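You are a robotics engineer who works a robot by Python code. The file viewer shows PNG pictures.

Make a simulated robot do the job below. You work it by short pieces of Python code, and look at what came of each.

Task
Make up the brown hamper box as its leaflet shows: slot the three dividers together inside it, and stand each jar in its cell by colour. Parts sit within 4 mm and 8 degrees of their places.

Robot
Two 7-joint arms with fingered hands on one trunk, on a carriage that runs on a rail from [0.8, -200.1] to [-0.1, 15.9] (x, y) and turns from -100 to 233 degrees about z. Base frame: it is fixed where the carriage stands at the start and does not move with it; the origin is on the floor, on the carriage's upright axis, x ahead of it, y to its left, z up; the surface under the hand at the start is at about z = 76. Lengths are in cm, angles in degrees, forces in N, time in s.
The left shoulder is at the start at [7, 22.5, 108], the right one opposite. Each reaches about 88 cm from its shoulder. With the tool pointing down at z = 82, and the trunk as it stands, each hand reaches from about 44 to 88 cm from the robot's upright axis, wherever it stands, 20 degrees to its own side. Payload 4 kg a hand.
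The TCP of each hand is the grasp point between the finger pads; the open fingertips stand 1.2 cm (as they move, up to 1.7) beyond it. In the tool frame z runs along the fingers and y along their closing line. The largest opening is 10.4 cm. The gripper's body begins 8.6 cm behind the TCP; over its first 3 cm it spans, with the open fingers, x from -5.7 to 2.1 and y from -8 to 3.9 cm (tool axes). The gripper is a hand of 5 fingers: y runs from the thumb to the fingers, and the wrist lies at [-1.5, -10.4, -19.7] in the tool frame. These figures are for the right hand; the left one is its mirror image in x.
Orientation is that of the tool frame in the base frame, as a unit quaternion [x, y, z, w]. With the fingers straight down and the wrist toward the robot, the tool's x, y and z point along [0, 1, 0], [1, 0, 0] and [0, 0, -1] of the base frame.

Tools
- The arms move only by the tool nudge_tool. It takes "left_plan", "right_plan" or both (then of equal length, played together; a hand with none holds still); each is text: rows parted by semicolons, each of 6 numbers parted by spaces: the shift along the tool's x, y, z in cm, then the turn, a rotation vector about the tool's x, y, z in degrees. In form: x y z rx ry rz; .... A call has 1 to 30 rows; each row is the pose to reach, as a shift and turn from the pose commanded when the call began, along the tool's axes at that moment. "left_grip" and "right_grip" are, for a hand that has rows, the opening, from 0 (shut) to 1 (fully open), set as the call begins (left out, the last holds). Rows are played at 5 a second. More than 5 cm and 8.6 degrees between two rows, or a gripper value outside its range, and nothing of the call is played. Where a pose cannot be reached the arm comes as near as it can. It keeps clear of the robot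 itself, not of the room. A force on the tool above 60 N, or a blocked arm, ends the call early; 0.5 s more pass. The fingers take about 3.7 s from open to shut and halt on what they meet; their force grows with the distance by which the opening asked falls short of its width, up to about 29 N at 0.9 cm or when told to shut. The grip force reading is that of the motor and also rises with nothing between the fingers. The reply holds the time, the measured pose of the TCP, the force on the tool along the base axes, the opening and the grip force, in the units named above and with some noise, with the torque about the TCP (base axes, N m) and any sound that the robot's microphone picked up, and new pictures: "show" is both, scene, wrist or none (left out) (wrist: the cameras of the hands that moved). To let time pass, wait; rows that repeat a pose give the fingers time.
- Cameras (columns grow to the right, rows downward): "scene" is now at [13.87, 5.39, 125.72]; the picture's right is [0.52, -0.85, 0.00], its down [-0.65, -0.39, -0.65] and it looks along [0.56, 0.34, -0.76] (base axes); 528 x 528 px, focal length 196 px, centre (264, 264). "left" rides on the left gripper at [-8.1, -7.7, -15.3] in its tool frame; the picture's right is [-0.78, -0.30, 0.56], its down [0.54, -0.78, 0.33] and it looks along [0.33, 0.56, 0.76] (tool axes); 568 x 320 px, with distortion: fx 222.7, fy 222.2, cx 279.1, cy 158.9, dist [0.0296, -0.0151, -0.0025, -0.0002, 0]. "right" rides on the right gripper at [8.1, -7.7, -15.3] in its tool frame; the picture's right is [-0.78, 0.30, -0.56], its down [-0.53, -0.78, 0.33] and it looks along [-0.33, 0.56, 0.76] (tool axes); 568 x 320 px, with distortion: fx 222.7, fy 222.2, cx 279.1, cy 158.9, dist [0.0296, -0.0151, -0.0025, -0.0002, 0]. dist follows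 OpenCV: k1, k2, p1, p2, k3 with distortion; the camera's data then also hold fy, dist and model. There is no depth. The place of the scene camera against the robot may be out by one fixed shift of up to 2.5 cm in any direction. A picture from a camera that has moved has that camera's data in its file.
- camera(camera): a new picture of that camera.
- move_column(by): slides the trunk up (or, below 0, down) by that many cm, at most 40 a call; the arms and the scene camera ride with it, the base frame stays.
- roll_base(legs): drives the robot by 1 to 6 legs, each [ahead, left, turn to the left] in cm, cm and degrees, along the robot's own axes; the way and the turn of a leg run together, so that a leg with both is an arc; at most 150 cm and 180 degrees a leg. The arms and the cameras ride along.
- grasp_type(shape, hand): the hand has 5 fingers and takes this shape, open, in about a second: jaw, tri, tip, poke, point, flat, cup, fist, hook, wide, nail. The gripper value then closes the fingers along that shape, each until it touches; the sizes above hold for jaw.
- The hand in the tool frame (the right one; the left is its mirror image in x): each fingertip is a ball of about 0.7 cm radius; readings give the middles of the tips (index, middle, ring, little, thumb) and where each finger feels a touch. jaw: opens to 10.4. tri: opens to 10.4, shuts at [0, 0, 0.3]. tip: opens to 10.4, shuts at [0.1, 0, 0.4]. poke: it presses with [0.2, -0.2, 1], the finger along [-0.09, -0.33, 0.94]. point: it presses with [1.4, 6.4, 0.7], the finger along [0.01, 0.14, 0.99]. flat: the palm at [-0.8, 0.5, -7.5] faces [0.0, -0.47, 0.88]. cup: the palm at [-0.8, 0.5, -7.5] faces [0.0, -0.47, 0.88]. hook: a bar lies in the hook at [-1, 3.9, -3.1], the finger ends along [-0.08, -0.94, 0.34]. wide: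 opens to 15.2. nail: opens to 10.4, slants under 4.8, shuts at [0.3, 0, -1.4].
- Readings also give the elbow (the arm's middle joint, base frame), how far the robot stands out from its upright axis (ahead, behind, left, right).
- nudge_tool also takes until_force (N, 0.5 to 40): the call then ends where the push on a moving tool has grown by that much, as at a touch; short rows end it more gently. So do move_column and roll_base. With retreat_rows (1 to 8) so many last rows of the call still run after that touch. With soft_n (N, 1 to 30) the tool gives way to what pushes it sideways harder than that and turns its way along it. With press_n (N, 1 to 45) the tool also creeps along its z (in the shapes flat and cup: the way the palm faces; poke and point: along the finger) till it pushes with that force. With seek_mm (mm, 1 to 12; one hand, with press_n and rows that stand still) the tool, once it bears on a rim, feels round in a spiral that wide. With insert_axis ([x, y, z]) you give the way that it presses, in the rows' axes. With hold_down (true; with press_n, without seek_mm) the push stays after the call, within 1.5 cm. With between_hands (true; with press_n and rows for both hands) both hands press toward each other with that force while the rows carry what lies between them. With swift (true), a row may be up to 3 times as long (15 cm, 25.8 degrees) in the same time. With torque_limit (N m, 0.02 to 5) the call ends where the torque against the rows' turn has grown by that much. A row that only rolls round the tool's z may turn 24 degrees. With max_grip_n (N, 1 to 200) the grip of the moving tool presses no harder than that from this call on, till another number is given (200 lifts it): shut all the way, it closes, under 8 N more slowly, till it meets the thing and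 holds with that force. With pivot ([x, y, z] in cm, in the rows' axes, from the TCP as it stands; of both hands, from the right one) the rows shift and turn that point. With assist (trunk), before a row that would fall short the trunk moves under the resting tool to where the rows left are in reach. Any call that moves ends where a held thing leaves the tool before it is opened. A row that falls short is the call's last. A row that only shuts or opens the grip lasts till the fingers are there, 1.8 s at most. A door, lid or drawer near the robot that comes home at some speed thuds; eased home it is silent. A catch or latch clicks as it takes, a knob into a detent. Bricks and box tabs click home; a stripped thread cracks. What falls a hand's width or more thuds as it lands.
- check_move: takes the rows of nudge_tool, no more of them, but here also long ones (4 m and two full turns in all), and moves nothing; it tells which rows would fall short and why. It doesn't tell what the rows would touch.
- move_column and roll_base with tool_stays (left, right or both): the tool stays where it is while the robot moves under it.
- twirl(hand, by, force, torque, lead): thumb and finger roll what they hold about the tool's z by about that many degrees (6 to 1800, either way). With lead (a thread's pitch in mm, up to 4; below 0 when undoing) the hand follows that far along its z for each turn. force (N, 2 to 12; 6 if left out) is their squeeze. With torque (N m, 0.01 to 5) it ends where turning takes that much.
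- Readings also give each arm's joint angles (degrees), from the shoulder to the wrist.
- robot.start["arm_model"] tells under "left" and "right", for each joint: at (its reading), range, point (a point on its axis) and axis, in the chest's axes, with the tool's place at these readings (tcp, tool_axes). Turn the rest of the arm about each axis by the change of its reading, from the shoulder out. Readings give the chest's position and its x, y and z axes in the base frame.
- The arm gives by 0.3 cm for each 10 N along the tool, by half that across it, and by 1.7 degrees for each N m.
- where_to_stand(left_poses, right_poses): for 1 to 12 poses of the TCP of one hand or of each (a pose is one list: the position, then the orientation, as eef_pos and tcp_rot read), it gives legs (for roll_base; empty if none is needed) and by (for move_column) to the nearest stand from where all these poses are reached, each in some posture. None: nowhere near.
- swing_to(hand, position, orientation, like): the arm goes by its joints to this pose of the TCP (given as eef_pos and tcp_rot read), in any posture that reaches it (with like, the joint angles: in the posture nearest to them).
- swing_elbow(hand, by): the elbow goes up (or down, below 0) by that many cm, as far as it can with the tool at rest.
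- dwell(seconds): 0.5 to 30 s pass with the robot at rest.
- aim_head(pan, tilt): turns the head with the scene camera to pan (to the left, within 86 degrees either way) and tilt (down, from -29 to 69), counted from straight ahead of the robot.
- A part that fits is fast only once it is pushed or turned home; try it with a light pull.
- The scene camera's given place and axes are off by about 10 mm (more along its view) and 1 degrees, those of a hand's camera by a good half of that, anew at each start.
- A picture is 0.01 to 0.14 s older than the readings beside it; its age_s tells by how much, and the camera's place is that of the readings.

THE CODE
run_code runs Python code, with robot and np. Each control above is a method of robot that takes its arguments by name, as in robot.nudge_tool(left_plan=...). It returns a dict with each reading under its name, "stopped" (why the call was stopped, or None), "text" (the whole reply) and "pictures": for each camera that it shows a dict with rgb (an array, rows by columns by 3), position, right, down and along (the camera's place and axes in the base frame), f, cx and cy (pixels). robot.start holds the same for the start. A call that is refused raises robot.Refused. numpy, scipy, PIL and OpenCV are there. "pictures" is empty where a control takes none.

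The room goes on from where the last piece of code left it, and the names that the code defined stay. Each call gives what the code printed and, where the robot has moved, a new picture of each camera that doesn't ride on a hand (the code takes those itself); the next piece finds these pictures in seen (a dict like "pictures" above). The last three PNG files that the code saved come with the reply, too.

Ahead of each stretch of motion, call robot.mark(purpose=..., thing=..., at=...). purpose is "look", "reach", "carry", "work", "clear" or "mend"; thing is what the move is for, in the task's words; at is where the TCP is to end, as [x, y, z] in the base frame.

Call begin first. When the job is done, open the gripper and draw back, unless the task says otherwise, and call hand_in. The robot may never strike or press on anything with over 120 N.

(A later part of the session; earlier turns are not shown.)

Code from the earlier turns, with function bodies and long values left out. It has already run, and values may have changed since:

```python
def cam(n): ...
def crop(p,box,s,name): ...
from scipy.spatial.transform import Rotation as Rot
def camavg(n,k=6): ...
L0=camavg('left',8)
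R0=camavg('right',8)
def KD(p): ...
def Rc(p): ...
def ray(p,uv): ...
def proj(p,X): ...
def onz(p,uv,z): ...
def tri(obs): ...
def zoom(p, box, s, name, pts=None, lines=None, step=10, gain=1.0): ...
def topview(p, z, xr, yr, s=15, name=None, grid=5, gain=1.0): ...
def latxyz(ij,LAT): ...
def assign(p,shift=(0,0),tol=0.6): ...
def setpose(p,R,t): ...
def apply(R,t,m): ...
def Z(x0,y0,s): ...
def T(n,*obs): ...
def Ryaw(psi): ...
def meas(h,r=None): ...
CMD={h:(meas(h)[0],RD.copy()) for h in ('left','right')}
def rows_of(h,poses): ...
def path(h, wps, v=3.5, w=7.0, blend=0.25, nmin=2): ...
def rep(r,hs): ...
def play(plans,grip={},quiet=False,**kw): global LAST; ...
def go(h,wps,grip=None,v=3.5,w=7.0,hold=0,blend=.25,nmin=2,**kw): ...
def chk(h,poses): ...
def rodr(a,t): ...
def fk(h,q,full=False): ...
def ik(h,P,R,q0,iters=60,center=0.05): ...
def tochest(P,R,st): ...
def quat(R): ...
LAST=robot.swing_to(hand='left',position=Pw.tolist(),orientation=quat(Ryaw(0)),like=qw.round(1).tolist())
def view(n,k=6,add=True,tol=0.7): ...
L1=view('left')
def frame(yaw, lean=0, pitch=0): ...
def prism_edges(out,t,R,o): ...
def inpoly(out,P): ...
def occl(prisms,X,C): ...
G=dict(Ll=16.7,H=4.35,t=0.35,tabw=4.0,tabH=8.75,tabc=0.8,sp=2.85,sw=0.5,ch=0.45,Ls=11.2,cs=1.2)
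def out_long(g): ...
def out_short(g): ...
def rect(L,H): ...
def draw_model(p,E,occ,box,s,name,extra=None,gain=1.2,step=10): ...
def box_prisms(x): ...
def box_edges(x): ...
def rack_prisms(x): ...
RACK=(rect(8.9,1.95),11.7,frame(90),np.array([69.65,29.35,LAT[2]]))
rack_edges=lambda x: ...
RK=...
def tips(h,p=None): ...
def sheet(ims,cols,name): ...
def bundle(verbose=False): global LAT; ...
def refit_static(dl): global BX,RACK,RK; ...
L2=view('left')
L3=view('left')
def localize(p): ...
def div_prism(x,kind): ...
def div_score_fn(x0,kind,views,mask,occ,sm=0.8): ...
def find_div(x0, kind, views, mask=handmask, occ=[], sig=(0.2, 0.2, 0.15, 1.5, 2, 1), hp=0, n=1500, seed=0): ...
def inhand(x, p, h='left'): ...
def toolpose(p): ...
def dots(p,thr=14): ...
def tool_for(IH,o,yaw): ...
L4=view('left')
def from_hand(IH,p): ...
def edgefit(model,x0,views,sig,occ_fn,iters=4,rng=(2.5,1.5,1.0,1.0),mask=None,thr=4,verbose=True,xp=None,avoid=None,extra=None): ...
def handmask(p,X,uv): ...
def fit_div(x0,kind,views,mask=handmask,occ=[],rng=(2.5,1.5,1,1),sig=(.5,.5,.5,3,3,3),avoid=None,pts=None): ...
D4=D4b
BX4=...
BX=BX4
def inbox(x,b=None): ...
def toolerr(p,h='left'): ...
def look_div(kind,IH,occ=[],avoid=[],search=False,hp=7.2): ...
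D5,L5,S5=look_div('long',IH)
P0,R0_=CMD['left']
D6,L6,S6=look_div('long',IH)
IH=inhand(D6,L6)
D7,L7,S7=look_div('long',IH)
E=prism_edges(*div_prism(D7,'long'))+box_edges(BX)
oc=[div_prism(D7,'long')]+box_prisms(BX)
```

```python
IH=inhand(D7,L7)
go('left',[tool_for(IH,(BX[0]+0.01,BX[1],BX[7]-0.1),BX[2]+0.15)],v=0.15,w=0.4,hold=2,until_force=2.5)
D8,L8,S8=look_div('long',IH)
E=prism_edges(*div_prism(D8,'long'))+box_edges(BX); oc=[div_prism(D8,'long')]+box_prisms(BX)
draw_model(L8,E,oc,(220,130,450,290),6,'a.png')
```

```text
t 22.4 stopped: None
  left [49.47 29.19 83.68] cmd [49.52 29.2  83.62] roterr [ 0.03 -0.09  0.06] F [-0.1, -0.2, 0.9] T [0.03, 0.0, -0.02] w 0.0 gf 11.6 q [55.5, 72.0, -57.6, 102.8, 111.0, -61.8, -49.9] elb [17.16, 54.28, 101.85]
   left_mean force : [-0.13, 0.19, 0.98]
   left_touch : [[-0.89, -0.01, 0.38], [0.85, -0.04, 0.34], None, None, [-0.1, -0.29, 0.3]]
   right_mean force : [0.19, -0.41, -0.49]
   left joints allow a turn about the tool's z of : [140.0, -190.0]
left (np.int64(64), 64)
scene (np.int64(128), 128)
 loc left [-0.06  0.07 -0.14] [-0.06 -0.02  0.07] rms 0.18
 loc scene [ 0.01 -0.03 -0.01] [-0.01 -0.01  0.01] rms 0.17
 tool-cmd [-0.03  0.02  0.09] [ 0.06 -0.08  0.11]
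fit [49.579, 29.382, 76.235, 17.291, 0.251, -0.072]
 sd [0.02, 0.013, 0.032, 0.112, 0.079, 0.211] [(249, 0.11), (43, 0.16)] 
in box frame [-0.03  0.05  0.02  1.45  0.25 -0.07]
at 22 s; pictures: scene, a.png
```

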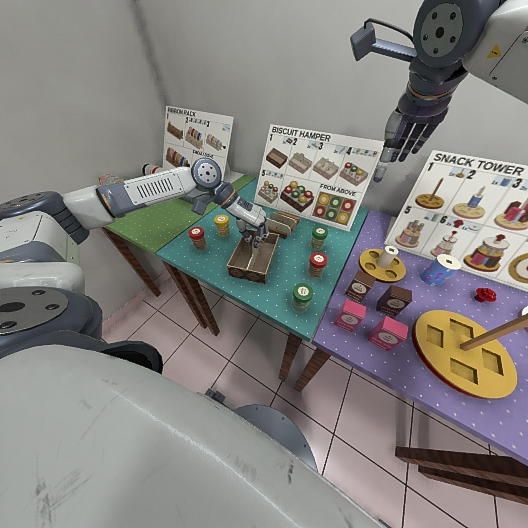

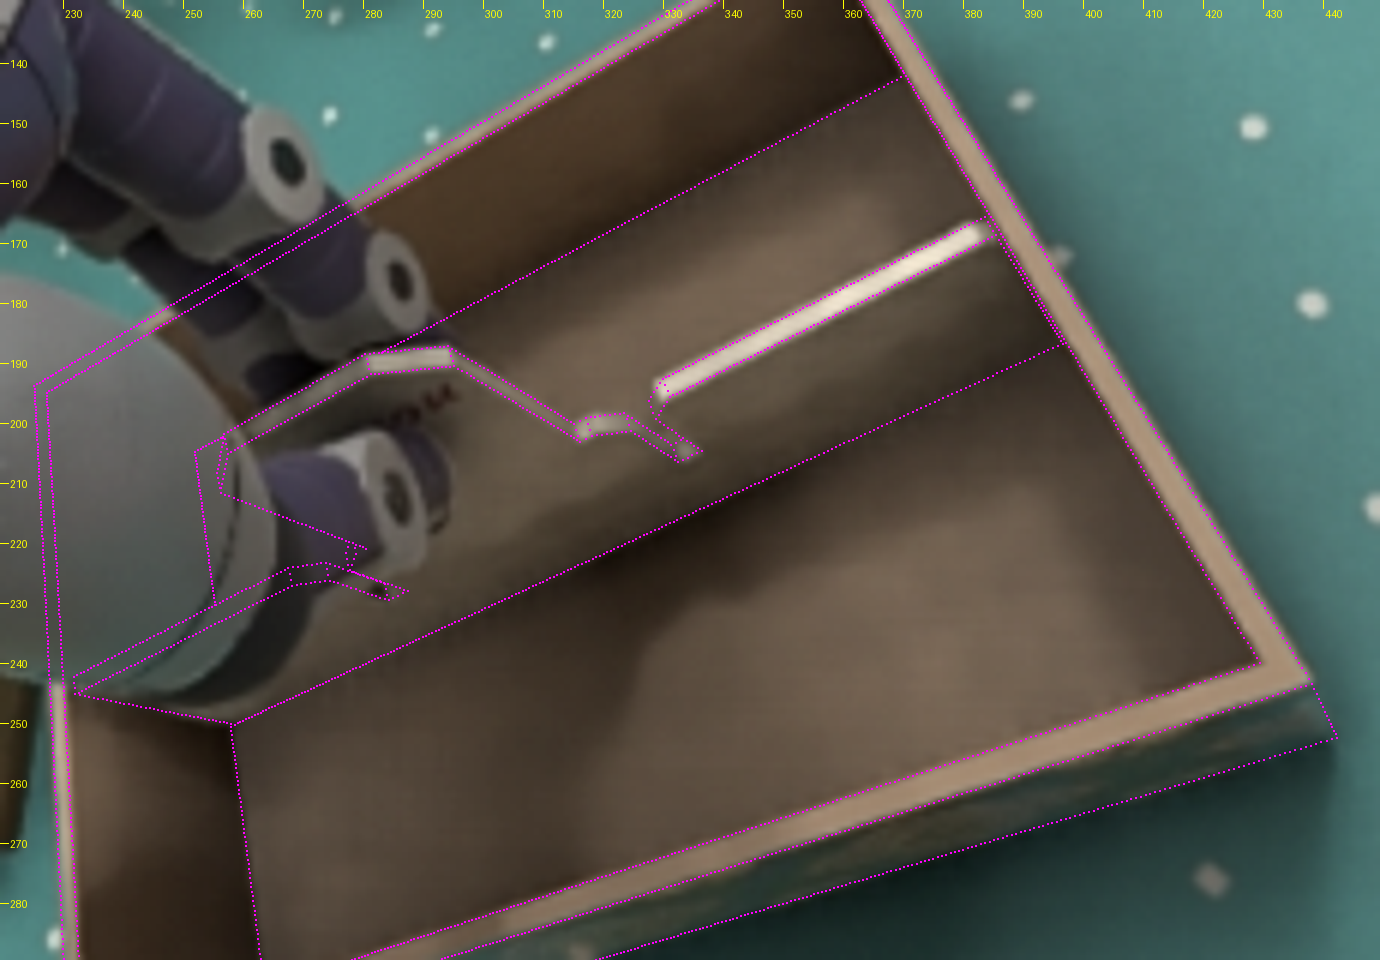

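```python
IH=inhand(D8,L8)
P0,R0_=CMD['left']; Rz=lambda a:Rot.from_euler('z',a,degrees=True).as_matrix()
go('left',[(P0,Rz(-1.2)@R0_)],w=0.6,hold=1)
D9,L9,S9=look_div('long',IH)
```

```text
t 23.8 stopped: None
  left [49.52 29.22 83.69] cmd [49.52 29.2  83.62] roterr [ 0.05 -0.13  0.2 ] F [0.2, 0.0, 0.6] T [0.02, -0.07, -0.01] w 0.0 gf 12.5 q [55.6, 71.6, -57.4, 102.2, 111.4, -62.6, -51.1] elb [17.83, 54.16, 101.74]
   left_touch : [[-0.88, -0.01, 0.26], [0.89, -0.04, 0.26], None, None, [-0.08, -0.29, 0.29]]
   left joints allow a turn about the tool's z of : [140.0, -190.0]
left (np.int64(64), 64)
scene (np.int64(122), 122)
 loc left [ 0.03  0.03 -0.02] [-0.12  0.09  0.08] rms 0.24
 loc scene [ 0.01 -0.03 -0.01] [-0.02 -0.01  0.01] rms 0.16
 tool-cmd [0.03 0.04 0.1 ] [ 0.09 -0.14  0.26]
fit [49.629, 29.453, 76.239, 16.938, 0.685, -0.151]
 sd [0.014, 0.013, 0.032, 0.101, 0.08, 0.179] [(258, 0.11), (43, 0.16)] 
in box frame [ 0.04  0.11  0.02  1.1   0.69 -0.15]
at 24 s; pictures: scene
```

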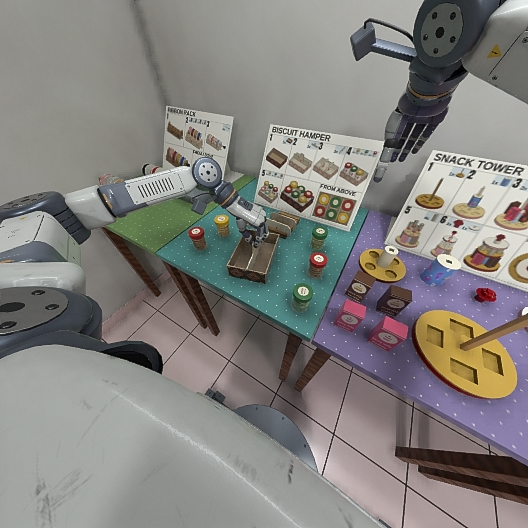

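```python
U=frame(BX[2])[:,0]; V=frame(BX[2])[:,1]
P0,R0_=CMD['left']
robot.mark(purpose='clear',thing='long divider',at=(P0+[0,0,5]).tolist())
go('left',[(P0+0.1*V,R0_)],grip=0.17,nmin=1,hold=4)
print(LAST['left_fingertips'])
L10=view('left',add=False); S10=view('scene',add=False); localize(L10); localize(S10)
D10=find_div(D9*[1,1,1,1,0,0],'long',[L10,S10],occ=box_prisms(BX),sig=(.1,.1,.03,1.5,1,.2),n=500); print(inbox(D10))
E=prism_edges(*div_prism(D10,'long'))+box_edges(BX); oc=[div_prism(D10,'long')]+box_prisms(BX)
draw_model(L10,E,oc,(220,130,450,290),6,'a.png')
```

```text
t 25.3 stopped: None
  left [49.4  29.36 83.71] cmd [49.49 29.29 83.62] roterr [ 0.03 -0.02  0.2 ] F [0.2, 0.3, 0.1] T [-0.03, 0.01, 0.02] w 1.95 gf 0.1 q [55.5, 71.7, -57.4, 102.2, 111.5, -62.6, -51.2] elb [17.55, 54.2, 101.73]
   left_mean force : [0.17, -0.16, 0.02]
   right_mean force : [0.05, 0.15, 0.04]
   left joints allow a turn about the tool's z of : [140.0, -190.0]
[[-0.9, 1.62, 0.38], [0.85, 1.54, 0.45], [2.46, -0.64, -5.55], [3.6, -0.9, -6.15], [0.01, -1.62, 0.13]]
left (np.int64(61), 61)
scene (np.int64(125), 125)
 loc left [-0.1   0.06 -0.07] [-0.13 -0.    0.03] rms 0.19
 loc scene [ 0.01 -0.03 -0.01] [-0.02 -0.01  0.01] rms 0.17
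fit [49.485, 29.463, 76.283, 16.508, -0.299, 0.409]
 sd [0.013, 0.011, 0.025, 0.087, 0.07, 0.154] [(265, 0.14), (67, 0.22)] 
[-0.1   0.16  0.07  0.67 -0.3   0.41]
at 25 s; pictures: scene, a.png
```

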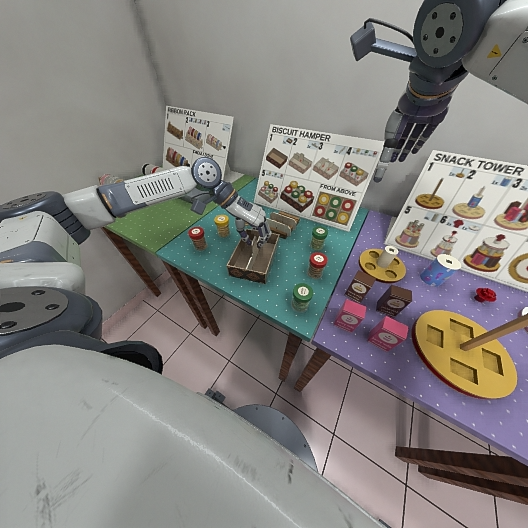

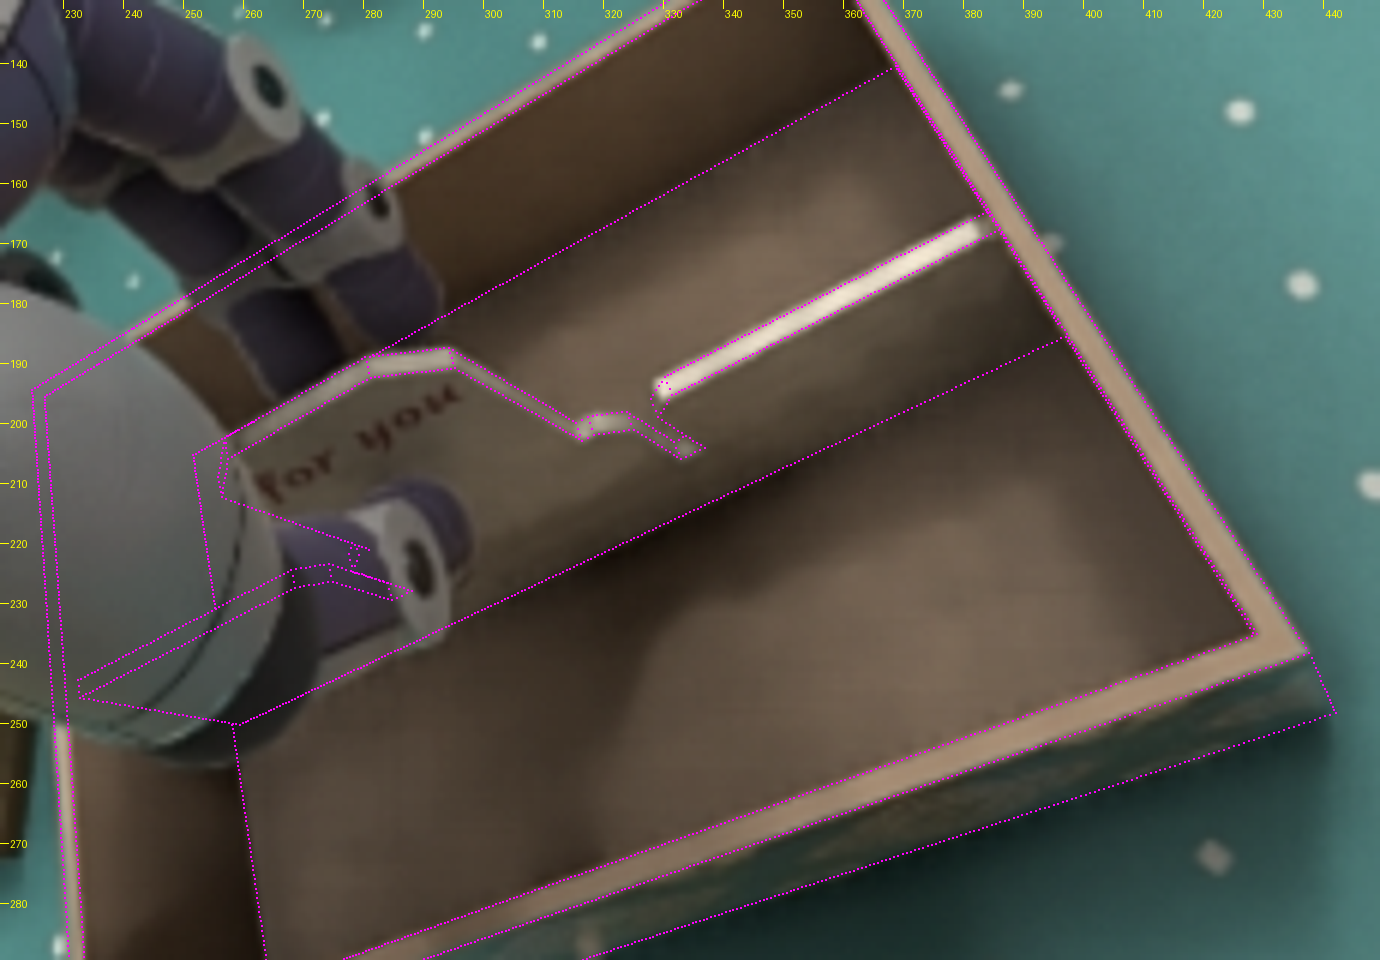

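```python
def fit_standing(x,kind,views,occ=[],avoid=None,mask=handmask,rng=(1.5,1,1)):
    f=lambda y:np.r_[y[0],y[1],BX[7]+0.01,y[2],0,0]
    y=edgefit(lambda y:prism_edges(*div_prism(f(y),kind)),[x[0],x[1],x[3]],views,[.3,.3,2],lambda y:[div_prism(f(y),kind)]+box_prisms(BX)+occ,mask=mask,rng=rng,iters=len(rng),avoid=avoid,thr=3)
    print(' in box',inbox(f(y))); return f(y)
DL=fit_standing(D10,'long',[L10,S10],avoid=box_edges(BX))
R10=view('right',add=False); localize(R10)
A0=fit_div([RK[18],RK[19],RK[9],RK[20],RK[21],0],'short',[R10,S10],occ=[RACK],rng=(1.5,1,1))
B0=fit_div([RK[14],RK[15],RK[9],RK[16],RK[17],0],'short',[R10,S10],occ=[RACK,div_prism(A0,'short')],rng=(1.5,1,1))
def grasp_short(x,tilt=3.0):
    F=frame(x[3]); Rt=F@np.diag([1,-1,-1.])@Rot.from_euler('x',-tilt,degrees=True).as_matrix()
    c=x[:3]+frame(*x[3:6])@np.array([3.2,0,G['H']-1.15])
    return c-Rt@np.array([0,-0.12,0.33]),Rt
Pg,Rg=grasp_short(A0); print(Pg,Rg.round(3))
P0,R0_=CMD['left']
robot.mark(purpose='reach',thing='first short divider',at=Pg.tolist())
go('left',[(P0+[0,0,3.2],R0_),(P0+[0,0,6],R0_),(Pg+[-1,0,8.5],Rg),(Pg+[0,0,2.6],Rg)],v=2.2,w=6.5)
L11=view('left'); R11=view('right',add=False); localize(L11); localize(R11); toolerr(L11)
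A1=fit_div(A0,'short',[L11,R10,R11],occ=[RACK],rng=(1.5,1,1))
ex=[(c,0.62) for c in tips('left')]
draw_model(L11,prism_edges(*div_prism(A1,'short')),[div_prism(A1,'short'),RACK],(220,110,480,320),5,'a.png',extra=ex)
draw_model(R11,prism_edges(*div_prism(A1,'short')),[div_prism(A1,'short'),RACK],(0,20,170,200),6,'b.png',extra=ex)
S11=view('scene',add=False); localize(S11); draw_model(S11,[],[],(220,160,310,290),9,'c.png',extra=ex)
```

```text
fit [49.563, 29.481, 16.699]
 sd [0.007, 0.005, 0.059] [(248, 0.15), (50, 0.15)] 
 in box [-0.02  0.15  0.01  0.86  0.    0.  ]
right (np.int64(87), 88)
 loc right [ 0. -0.  0.] [-0.   -0.   -0.01] rms 0.11
fit [65.031, 29.719, 76.882, 89.349, -0.188, 0.209]
 sd [0.023, 0.036, 0.05, 0.135, 0.261, 0.585] [(147, 0.05), (46, 0.28)] 
fit [69.543, 29.729, 76.776, 89.402, -0.188, 0.051]
 sd [0.03, 0.036, 0.057, 0.189, 0.318, 0.608] [(139, 0.05), (43, 0.32)] 
[65.15908473 32.93009615 80.4762076 ] [[ 0.011  0.999  0.052]
 [ 1.    -0.011 -0.001]
 [ 0.     0.052 -0.999]]
t 29.5 stopped: None
  left [65.16 32.93 83.1 ] cmd [65.16 32.93 83.08] roterr [0.1  0.16 0.  ] F [-0.6, 0.2, 0.3] T [0.0, 0.01, 0.03] w 1.95 gf 0.0 q [65.6, 56.7, -65.2, 92.2, 54.5, -61.0, 36.4] elb [25.61, 49.63, 100.5]
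   left joints allow a turn about the tool's z of : [110.0, -150.0]
left (np.int64(48), 48)
right (np.int64(83), 85)
 loc left [-0.01 -0.06 -0.03] [0.01 0.04 0.05] rms 0.2
 loc right [-0.01 -0.   -0.01] [-0.01 -0.   -0.01] rms 0.1
 tool-cmd [0.06 0.01 0.03] [ 0.09  0.18 -0.05]
fit [65.113, 29.832, 76.525, 89.41, -0.056, -0.22]
 sd [0.011, 0.014, 0.021, 0.102, 0.14, 0.311] [(155, 0.1), (144, 0.07), (132, 0.07)] 
scene (np.int64(137), 137)
 loc scene [ 0.   -0.01 -0.03] [-0.01 -0.01 -0.  ] rms 0.18
at 30 s; pictures: scene, a.png, b.png, c.png
```

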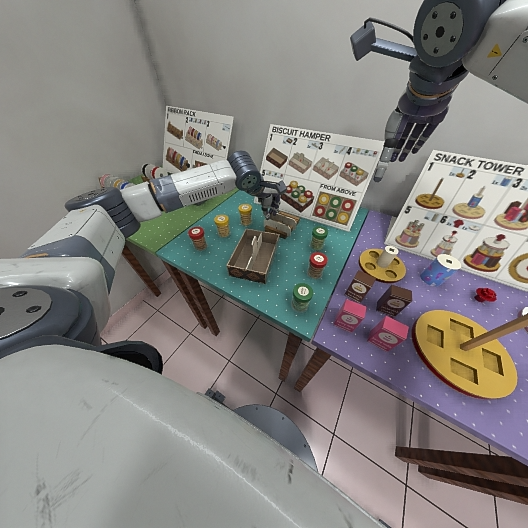

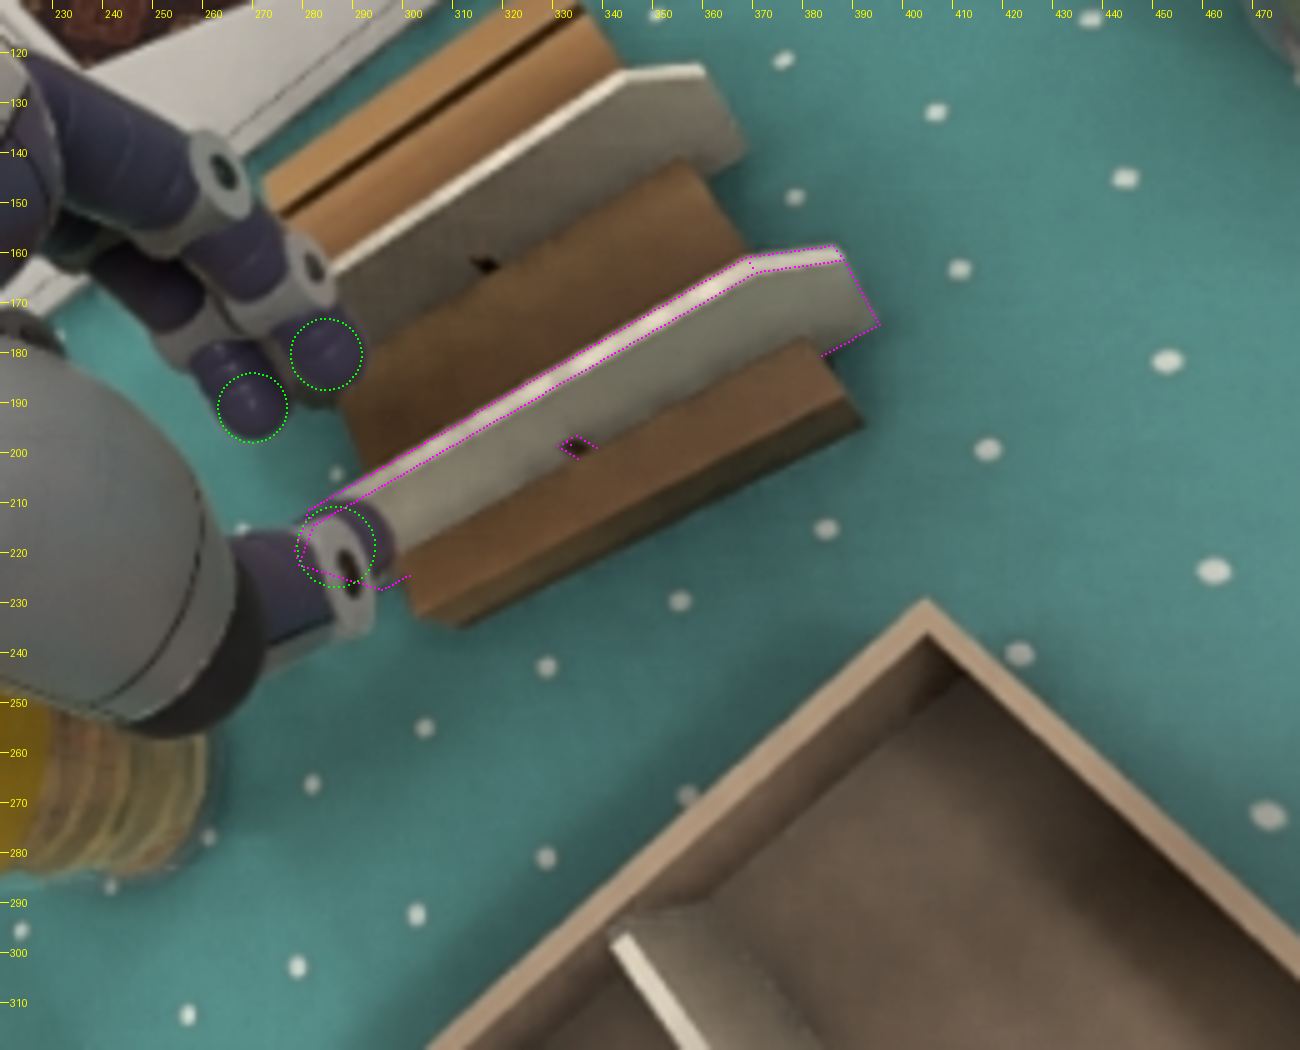

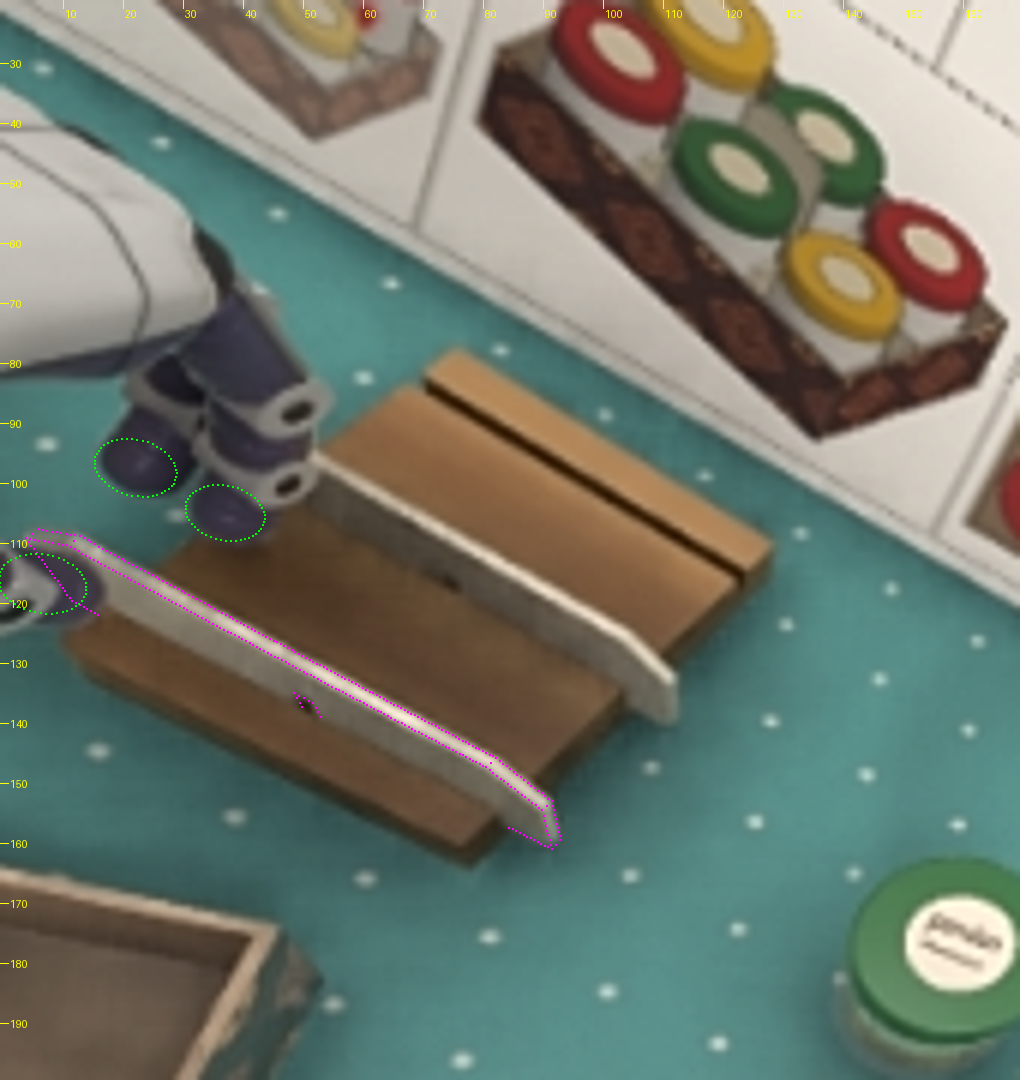

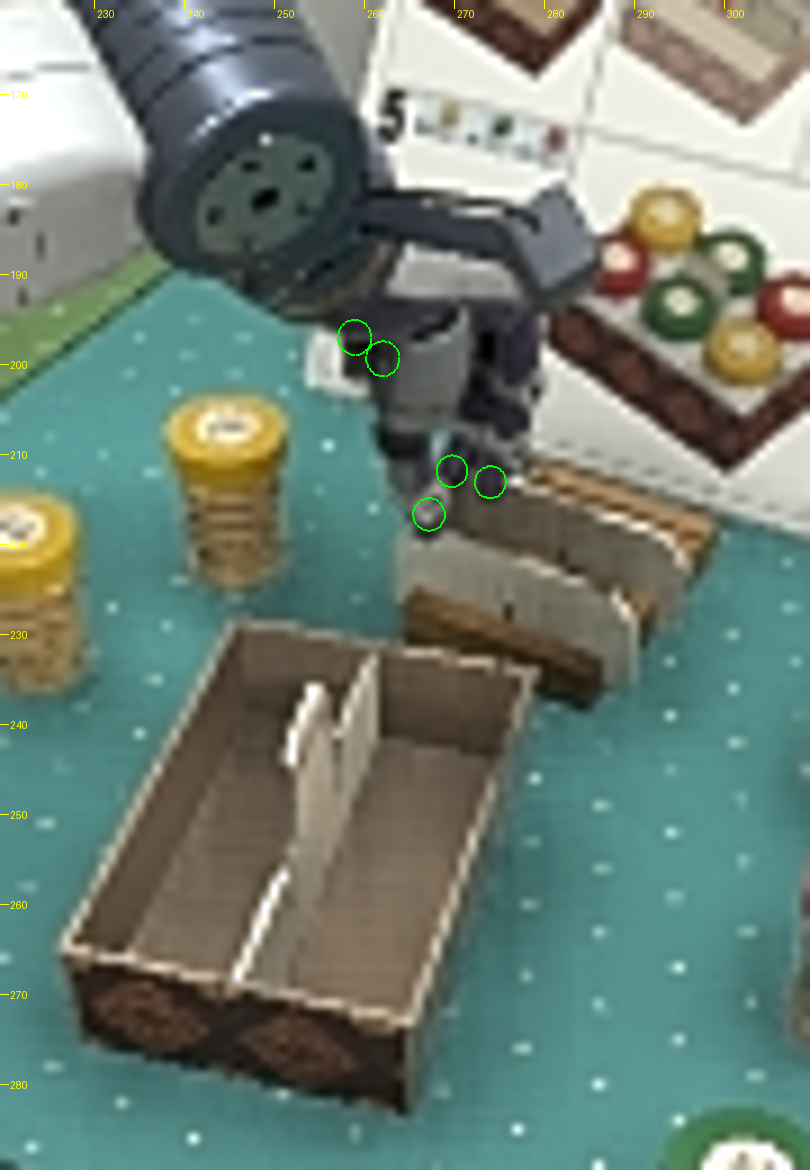

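```python
GS=dict(G)
def sp_(y):
    g=dict(G); g.update(Ls=y[0],H=y[1],cs=y[2],t=y[3]); return [(out_short(g),g['t'],frame(y[7+4*k],y[8+4*k]),np.array([y[5+4*k],y[6+4*k],y[4]])) for k in range(2)]
y=edgefit(lambda y:sum([prism_edges(*P) for P in sp_(y)],[]),[11.25,4.42,1.2,.31,76.62,65.1,29.83,89.35,-.1,69.6,29.78,89.4,-.2],[L0,R0,L1,L2,L3,L11,R10],[.2,.2,.2,.05,.2]+[.2,.2,1,1]*2,lambda y:sp_(y)+[RACK],mask=handmask,rng=(1.3,1,1),iters=3)
A1=np.r_[y[5],y[6],y[4],y[7],y[8],0]; B1=np.r_[y[9],y[10],y[4],y[11],y[12],0]; G.update(Ls=y[0],cs=y[2])
Pg,Rg=grasp_short(A1); print(Pg)
go('left',[(Pg,Rg)],v=0.9)
go('left',[(Pg,Rg)],grip=0.0,nmin=1,hold=4,max_grip_n=12)
print(LAST['left_fingertips'])
L12=view('left',add=False); R12=view('right',add=False); localize(L12); localize(R12); toolerr(L12)
A2=find_div(A1,'short',[L12,R12],occ=[RACK],sig=(.1,.1,.05,1,2,.5),n=500)
draw_model(L12,prism_edges(*div_prism(A2,'short')),[div_prism(A2,'short'),RACK],(220,110,480,320),5,'a.png')
IH=inhand(A2,L12); print(IH)
```

```text
fit [11.279, 4.362, 1.202, 0.323, 76.675, 65.078, 29.829, 89.269, -0.11, 69.58, 29.777, 89.334, -0.188]
 sd [0.012, 0.022, 0.008, 0.002, 0.021, 0.005, 0.007, 0.031, 0.071, 0.006, 0.006, 0.026, 0.086] [(193, 0.25), (280, 0.2), (231, 0.1), (263, 0.05), (279, 0.05), (290, 0.1), (280, 0.15)] 
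[65.21479673 33.02756761 80.28055628]
t 31.0 stopped: None
  left [65.2  33.12 80.27] cmd [65.21 33.03 80.28] roterr [ 0.1   0.16 -0.08] F [0.4, 0.3, 0.1] T [0.02, 0.01, -0.01] w 1.95 gf 0.1 q [62.8, 56.1, -65.8, 90.9, 52.5, -57.9, 37.0] elb [25.66, 49.92, 99.25]
   left joints allow a turn about the tool's z of : [110.0, -150.0]
t 33.0 stopped: None
  left [65.21 33.12 80.3 ] cmd [65.21 33.03 80.28] roterr [ 0.02  0.08 -0.08] F [0.7, 0.4, 0.1] T [-0.02, 0.01, 0.01] w 0.02 gf 12.1 q [62.8, 56.1, -65.8, 90.9, 52.5, -57.9, 37.0] elb [25.58, 49.53, 99.25]
   left_mean force : [0.09, 0.07, 0.18]
   left_touch : [[-0.82, -0.03, 0.34], [0.97, -0.06, 0.28], None, None, [-0.02, -0.34, 0.38]]
   right_mean force : [-0.17, -0.03, -0.02]
   left joints allow a turn about the tool's z of : [110.0, -150.0]
[[-0.78, 0.49, 0.45], [0.89, 0.37, 0.42], [2.53, -0.67, -6.27], [3.61, -0.76, -6.85], [0.04, -0.79, 0.14]]
left (np.int64(40), 40)
right (np.int64(81), 82)
 loc left [-0.13 -0.13  0.03] [-0.03 -0.05  0.05] rms 0.13
 loc right [-0.   -0.01  0.  ] [-0.01 -0.   -0.  ] rms 0.1
 tool-cmd [0.11 0.   0.01] [ 0.12  0.15 -0.01]
fit [65.141, 29.817, 76.676, 89.616, 1.315, 0.68]
 sd [0.011, 0.009, 0.017, 0.099, 0.151, 0.207] [(182, 0.1), (143, 0.1)] 
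(array([-3.22263035, -0.32104476,  3.59203502]), array([[ 0.99988271, -0.00612952,  0.01403585],
       [-0.00713153, -0.99734361,  0.07249039],
       [ 0.01355424, -0.07258199, -0.99727034]]))
at 33 s; pictures: scene, a.png
```

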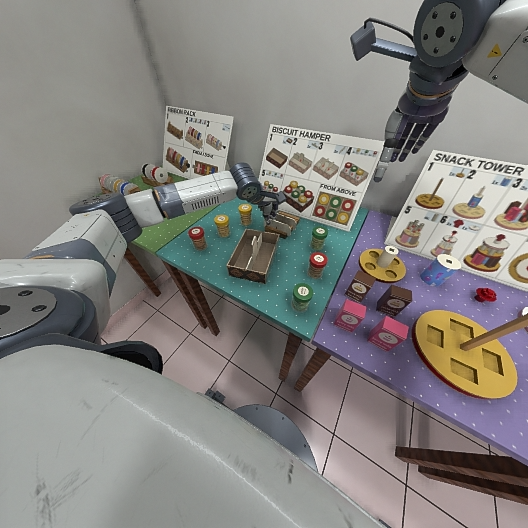

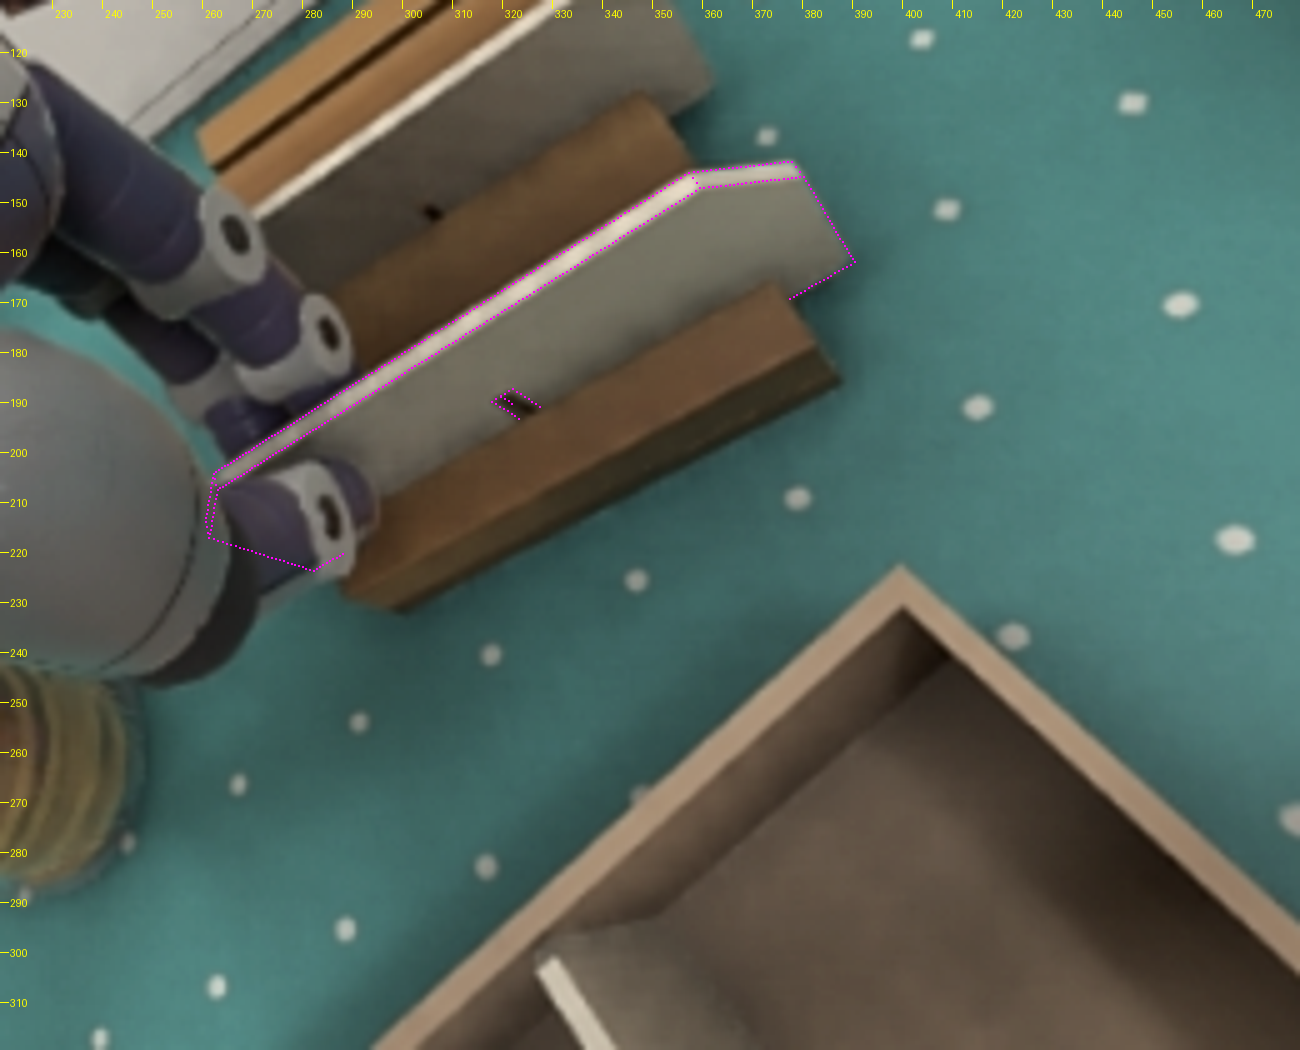

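```python
def slot(DL,s): return DL[:3]+frame(DL[3])[:,0]*s*G['sp']
def boxpt(u,v,z): return np.r_[(np.r_[BX[:2],0]+frame(BX[2])@[u,v,0])[:2],z]
sN=inbox(np.r_[slot(DL,-1),0,0,0])[:2]; print(sN)
YS=BX[2]+90
P0,R0_=CMD['left']
robot.mark(purpose='carry',thing='first short divider',at=tool_for(IH,boxpt(sN[0],0.02,BX[7]),YS)[0].tolist())
Ph,Rh=tool_for(IH,boxpt(sN[0]-0.2,0.02,82.3),YS)
go('left',[(P0+[0,0,3],R0_),(P0+[-0.5,0,10.5],R0_),(Ph-0.8*U+[0,0,6.0],Rh),(Ph,Rh)],v=1.9,w=6)
L13=view('left'); S13=view('scene',add=False); localize(L13); localize(S13); toolerr(L13)
oc=box_prisms(BX)+[div_prism(DL,'long')]
A3=find_div(from_hand(IH,L13),'short',[L13,S13],occ=oc,hp=3.2,sig=(.1,.1,.1,1.5,2,1.5),n=800); print(inbox(A3))
E=prism_edges(*div_prism(A3,'short'))+prism_edges(*div_prism(DL,'long'))+box_edges(BX)
draw_model(L13,E,oc+[div_prism(A3,'short')],(230,70,480,300),5,'a.png')
zoom(L13,(270,130,400,230),10,'b.png',gain=1.3)
draw_model(S13,E,oc+[div_prism(A3,'short')],(210,205,290,290),12,'c.png')
```

```text
[-2.89  0.11]
t 37.8 stopped: None
  left [45.76 31.68 85.97] cmd [45.85 31.59 85.95] roterr [ 0.05 -0.11 -0.26] F [0.0, -0.7, -0.3] T [0.01, 0.01, -0.04] w 0.03 gf 12.1 q [60.5, 78.4, -65.2, 136.7, 43.3, -80.0, 75.1] elb [14.86, 55.38, 104.36]
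   left_touch : [[-0.92, -0.14, 0.23], [0.92, -0.1, 0.24], None, None, [0.03, -0.37, 0.29]]
   left joints allow a turn about the tool's z of : [240.0, -90.0]
left (np.int64(85), 85)
scene (np.int64(129), 129)
 loc left [ 0.   -0.    0.01] [0.06 0.07 0.11] rms 0.14
 loc scene [ 0.01 -0.02 -0.02] [-0.01 -0.01  0.01] rms 0.17
 tool-cmd [-0.02  0.07  0.03] [-0.03 -0.09 -0.17]
fit [46.474, 28.514, 82.468, 105.093, 0.511, 0.634]
 sd [0.017, 0.013, 0.038, 0.157, 0.117, 0.284] [(245, 0.1), (77, 0.25)] 
[-3.250e+00  6.000e-02  6.250e+00  8.925e+01  5.100e-01  6.300e-01]
at 38 s; pictures: scene, a.png, b.png, c.png
```

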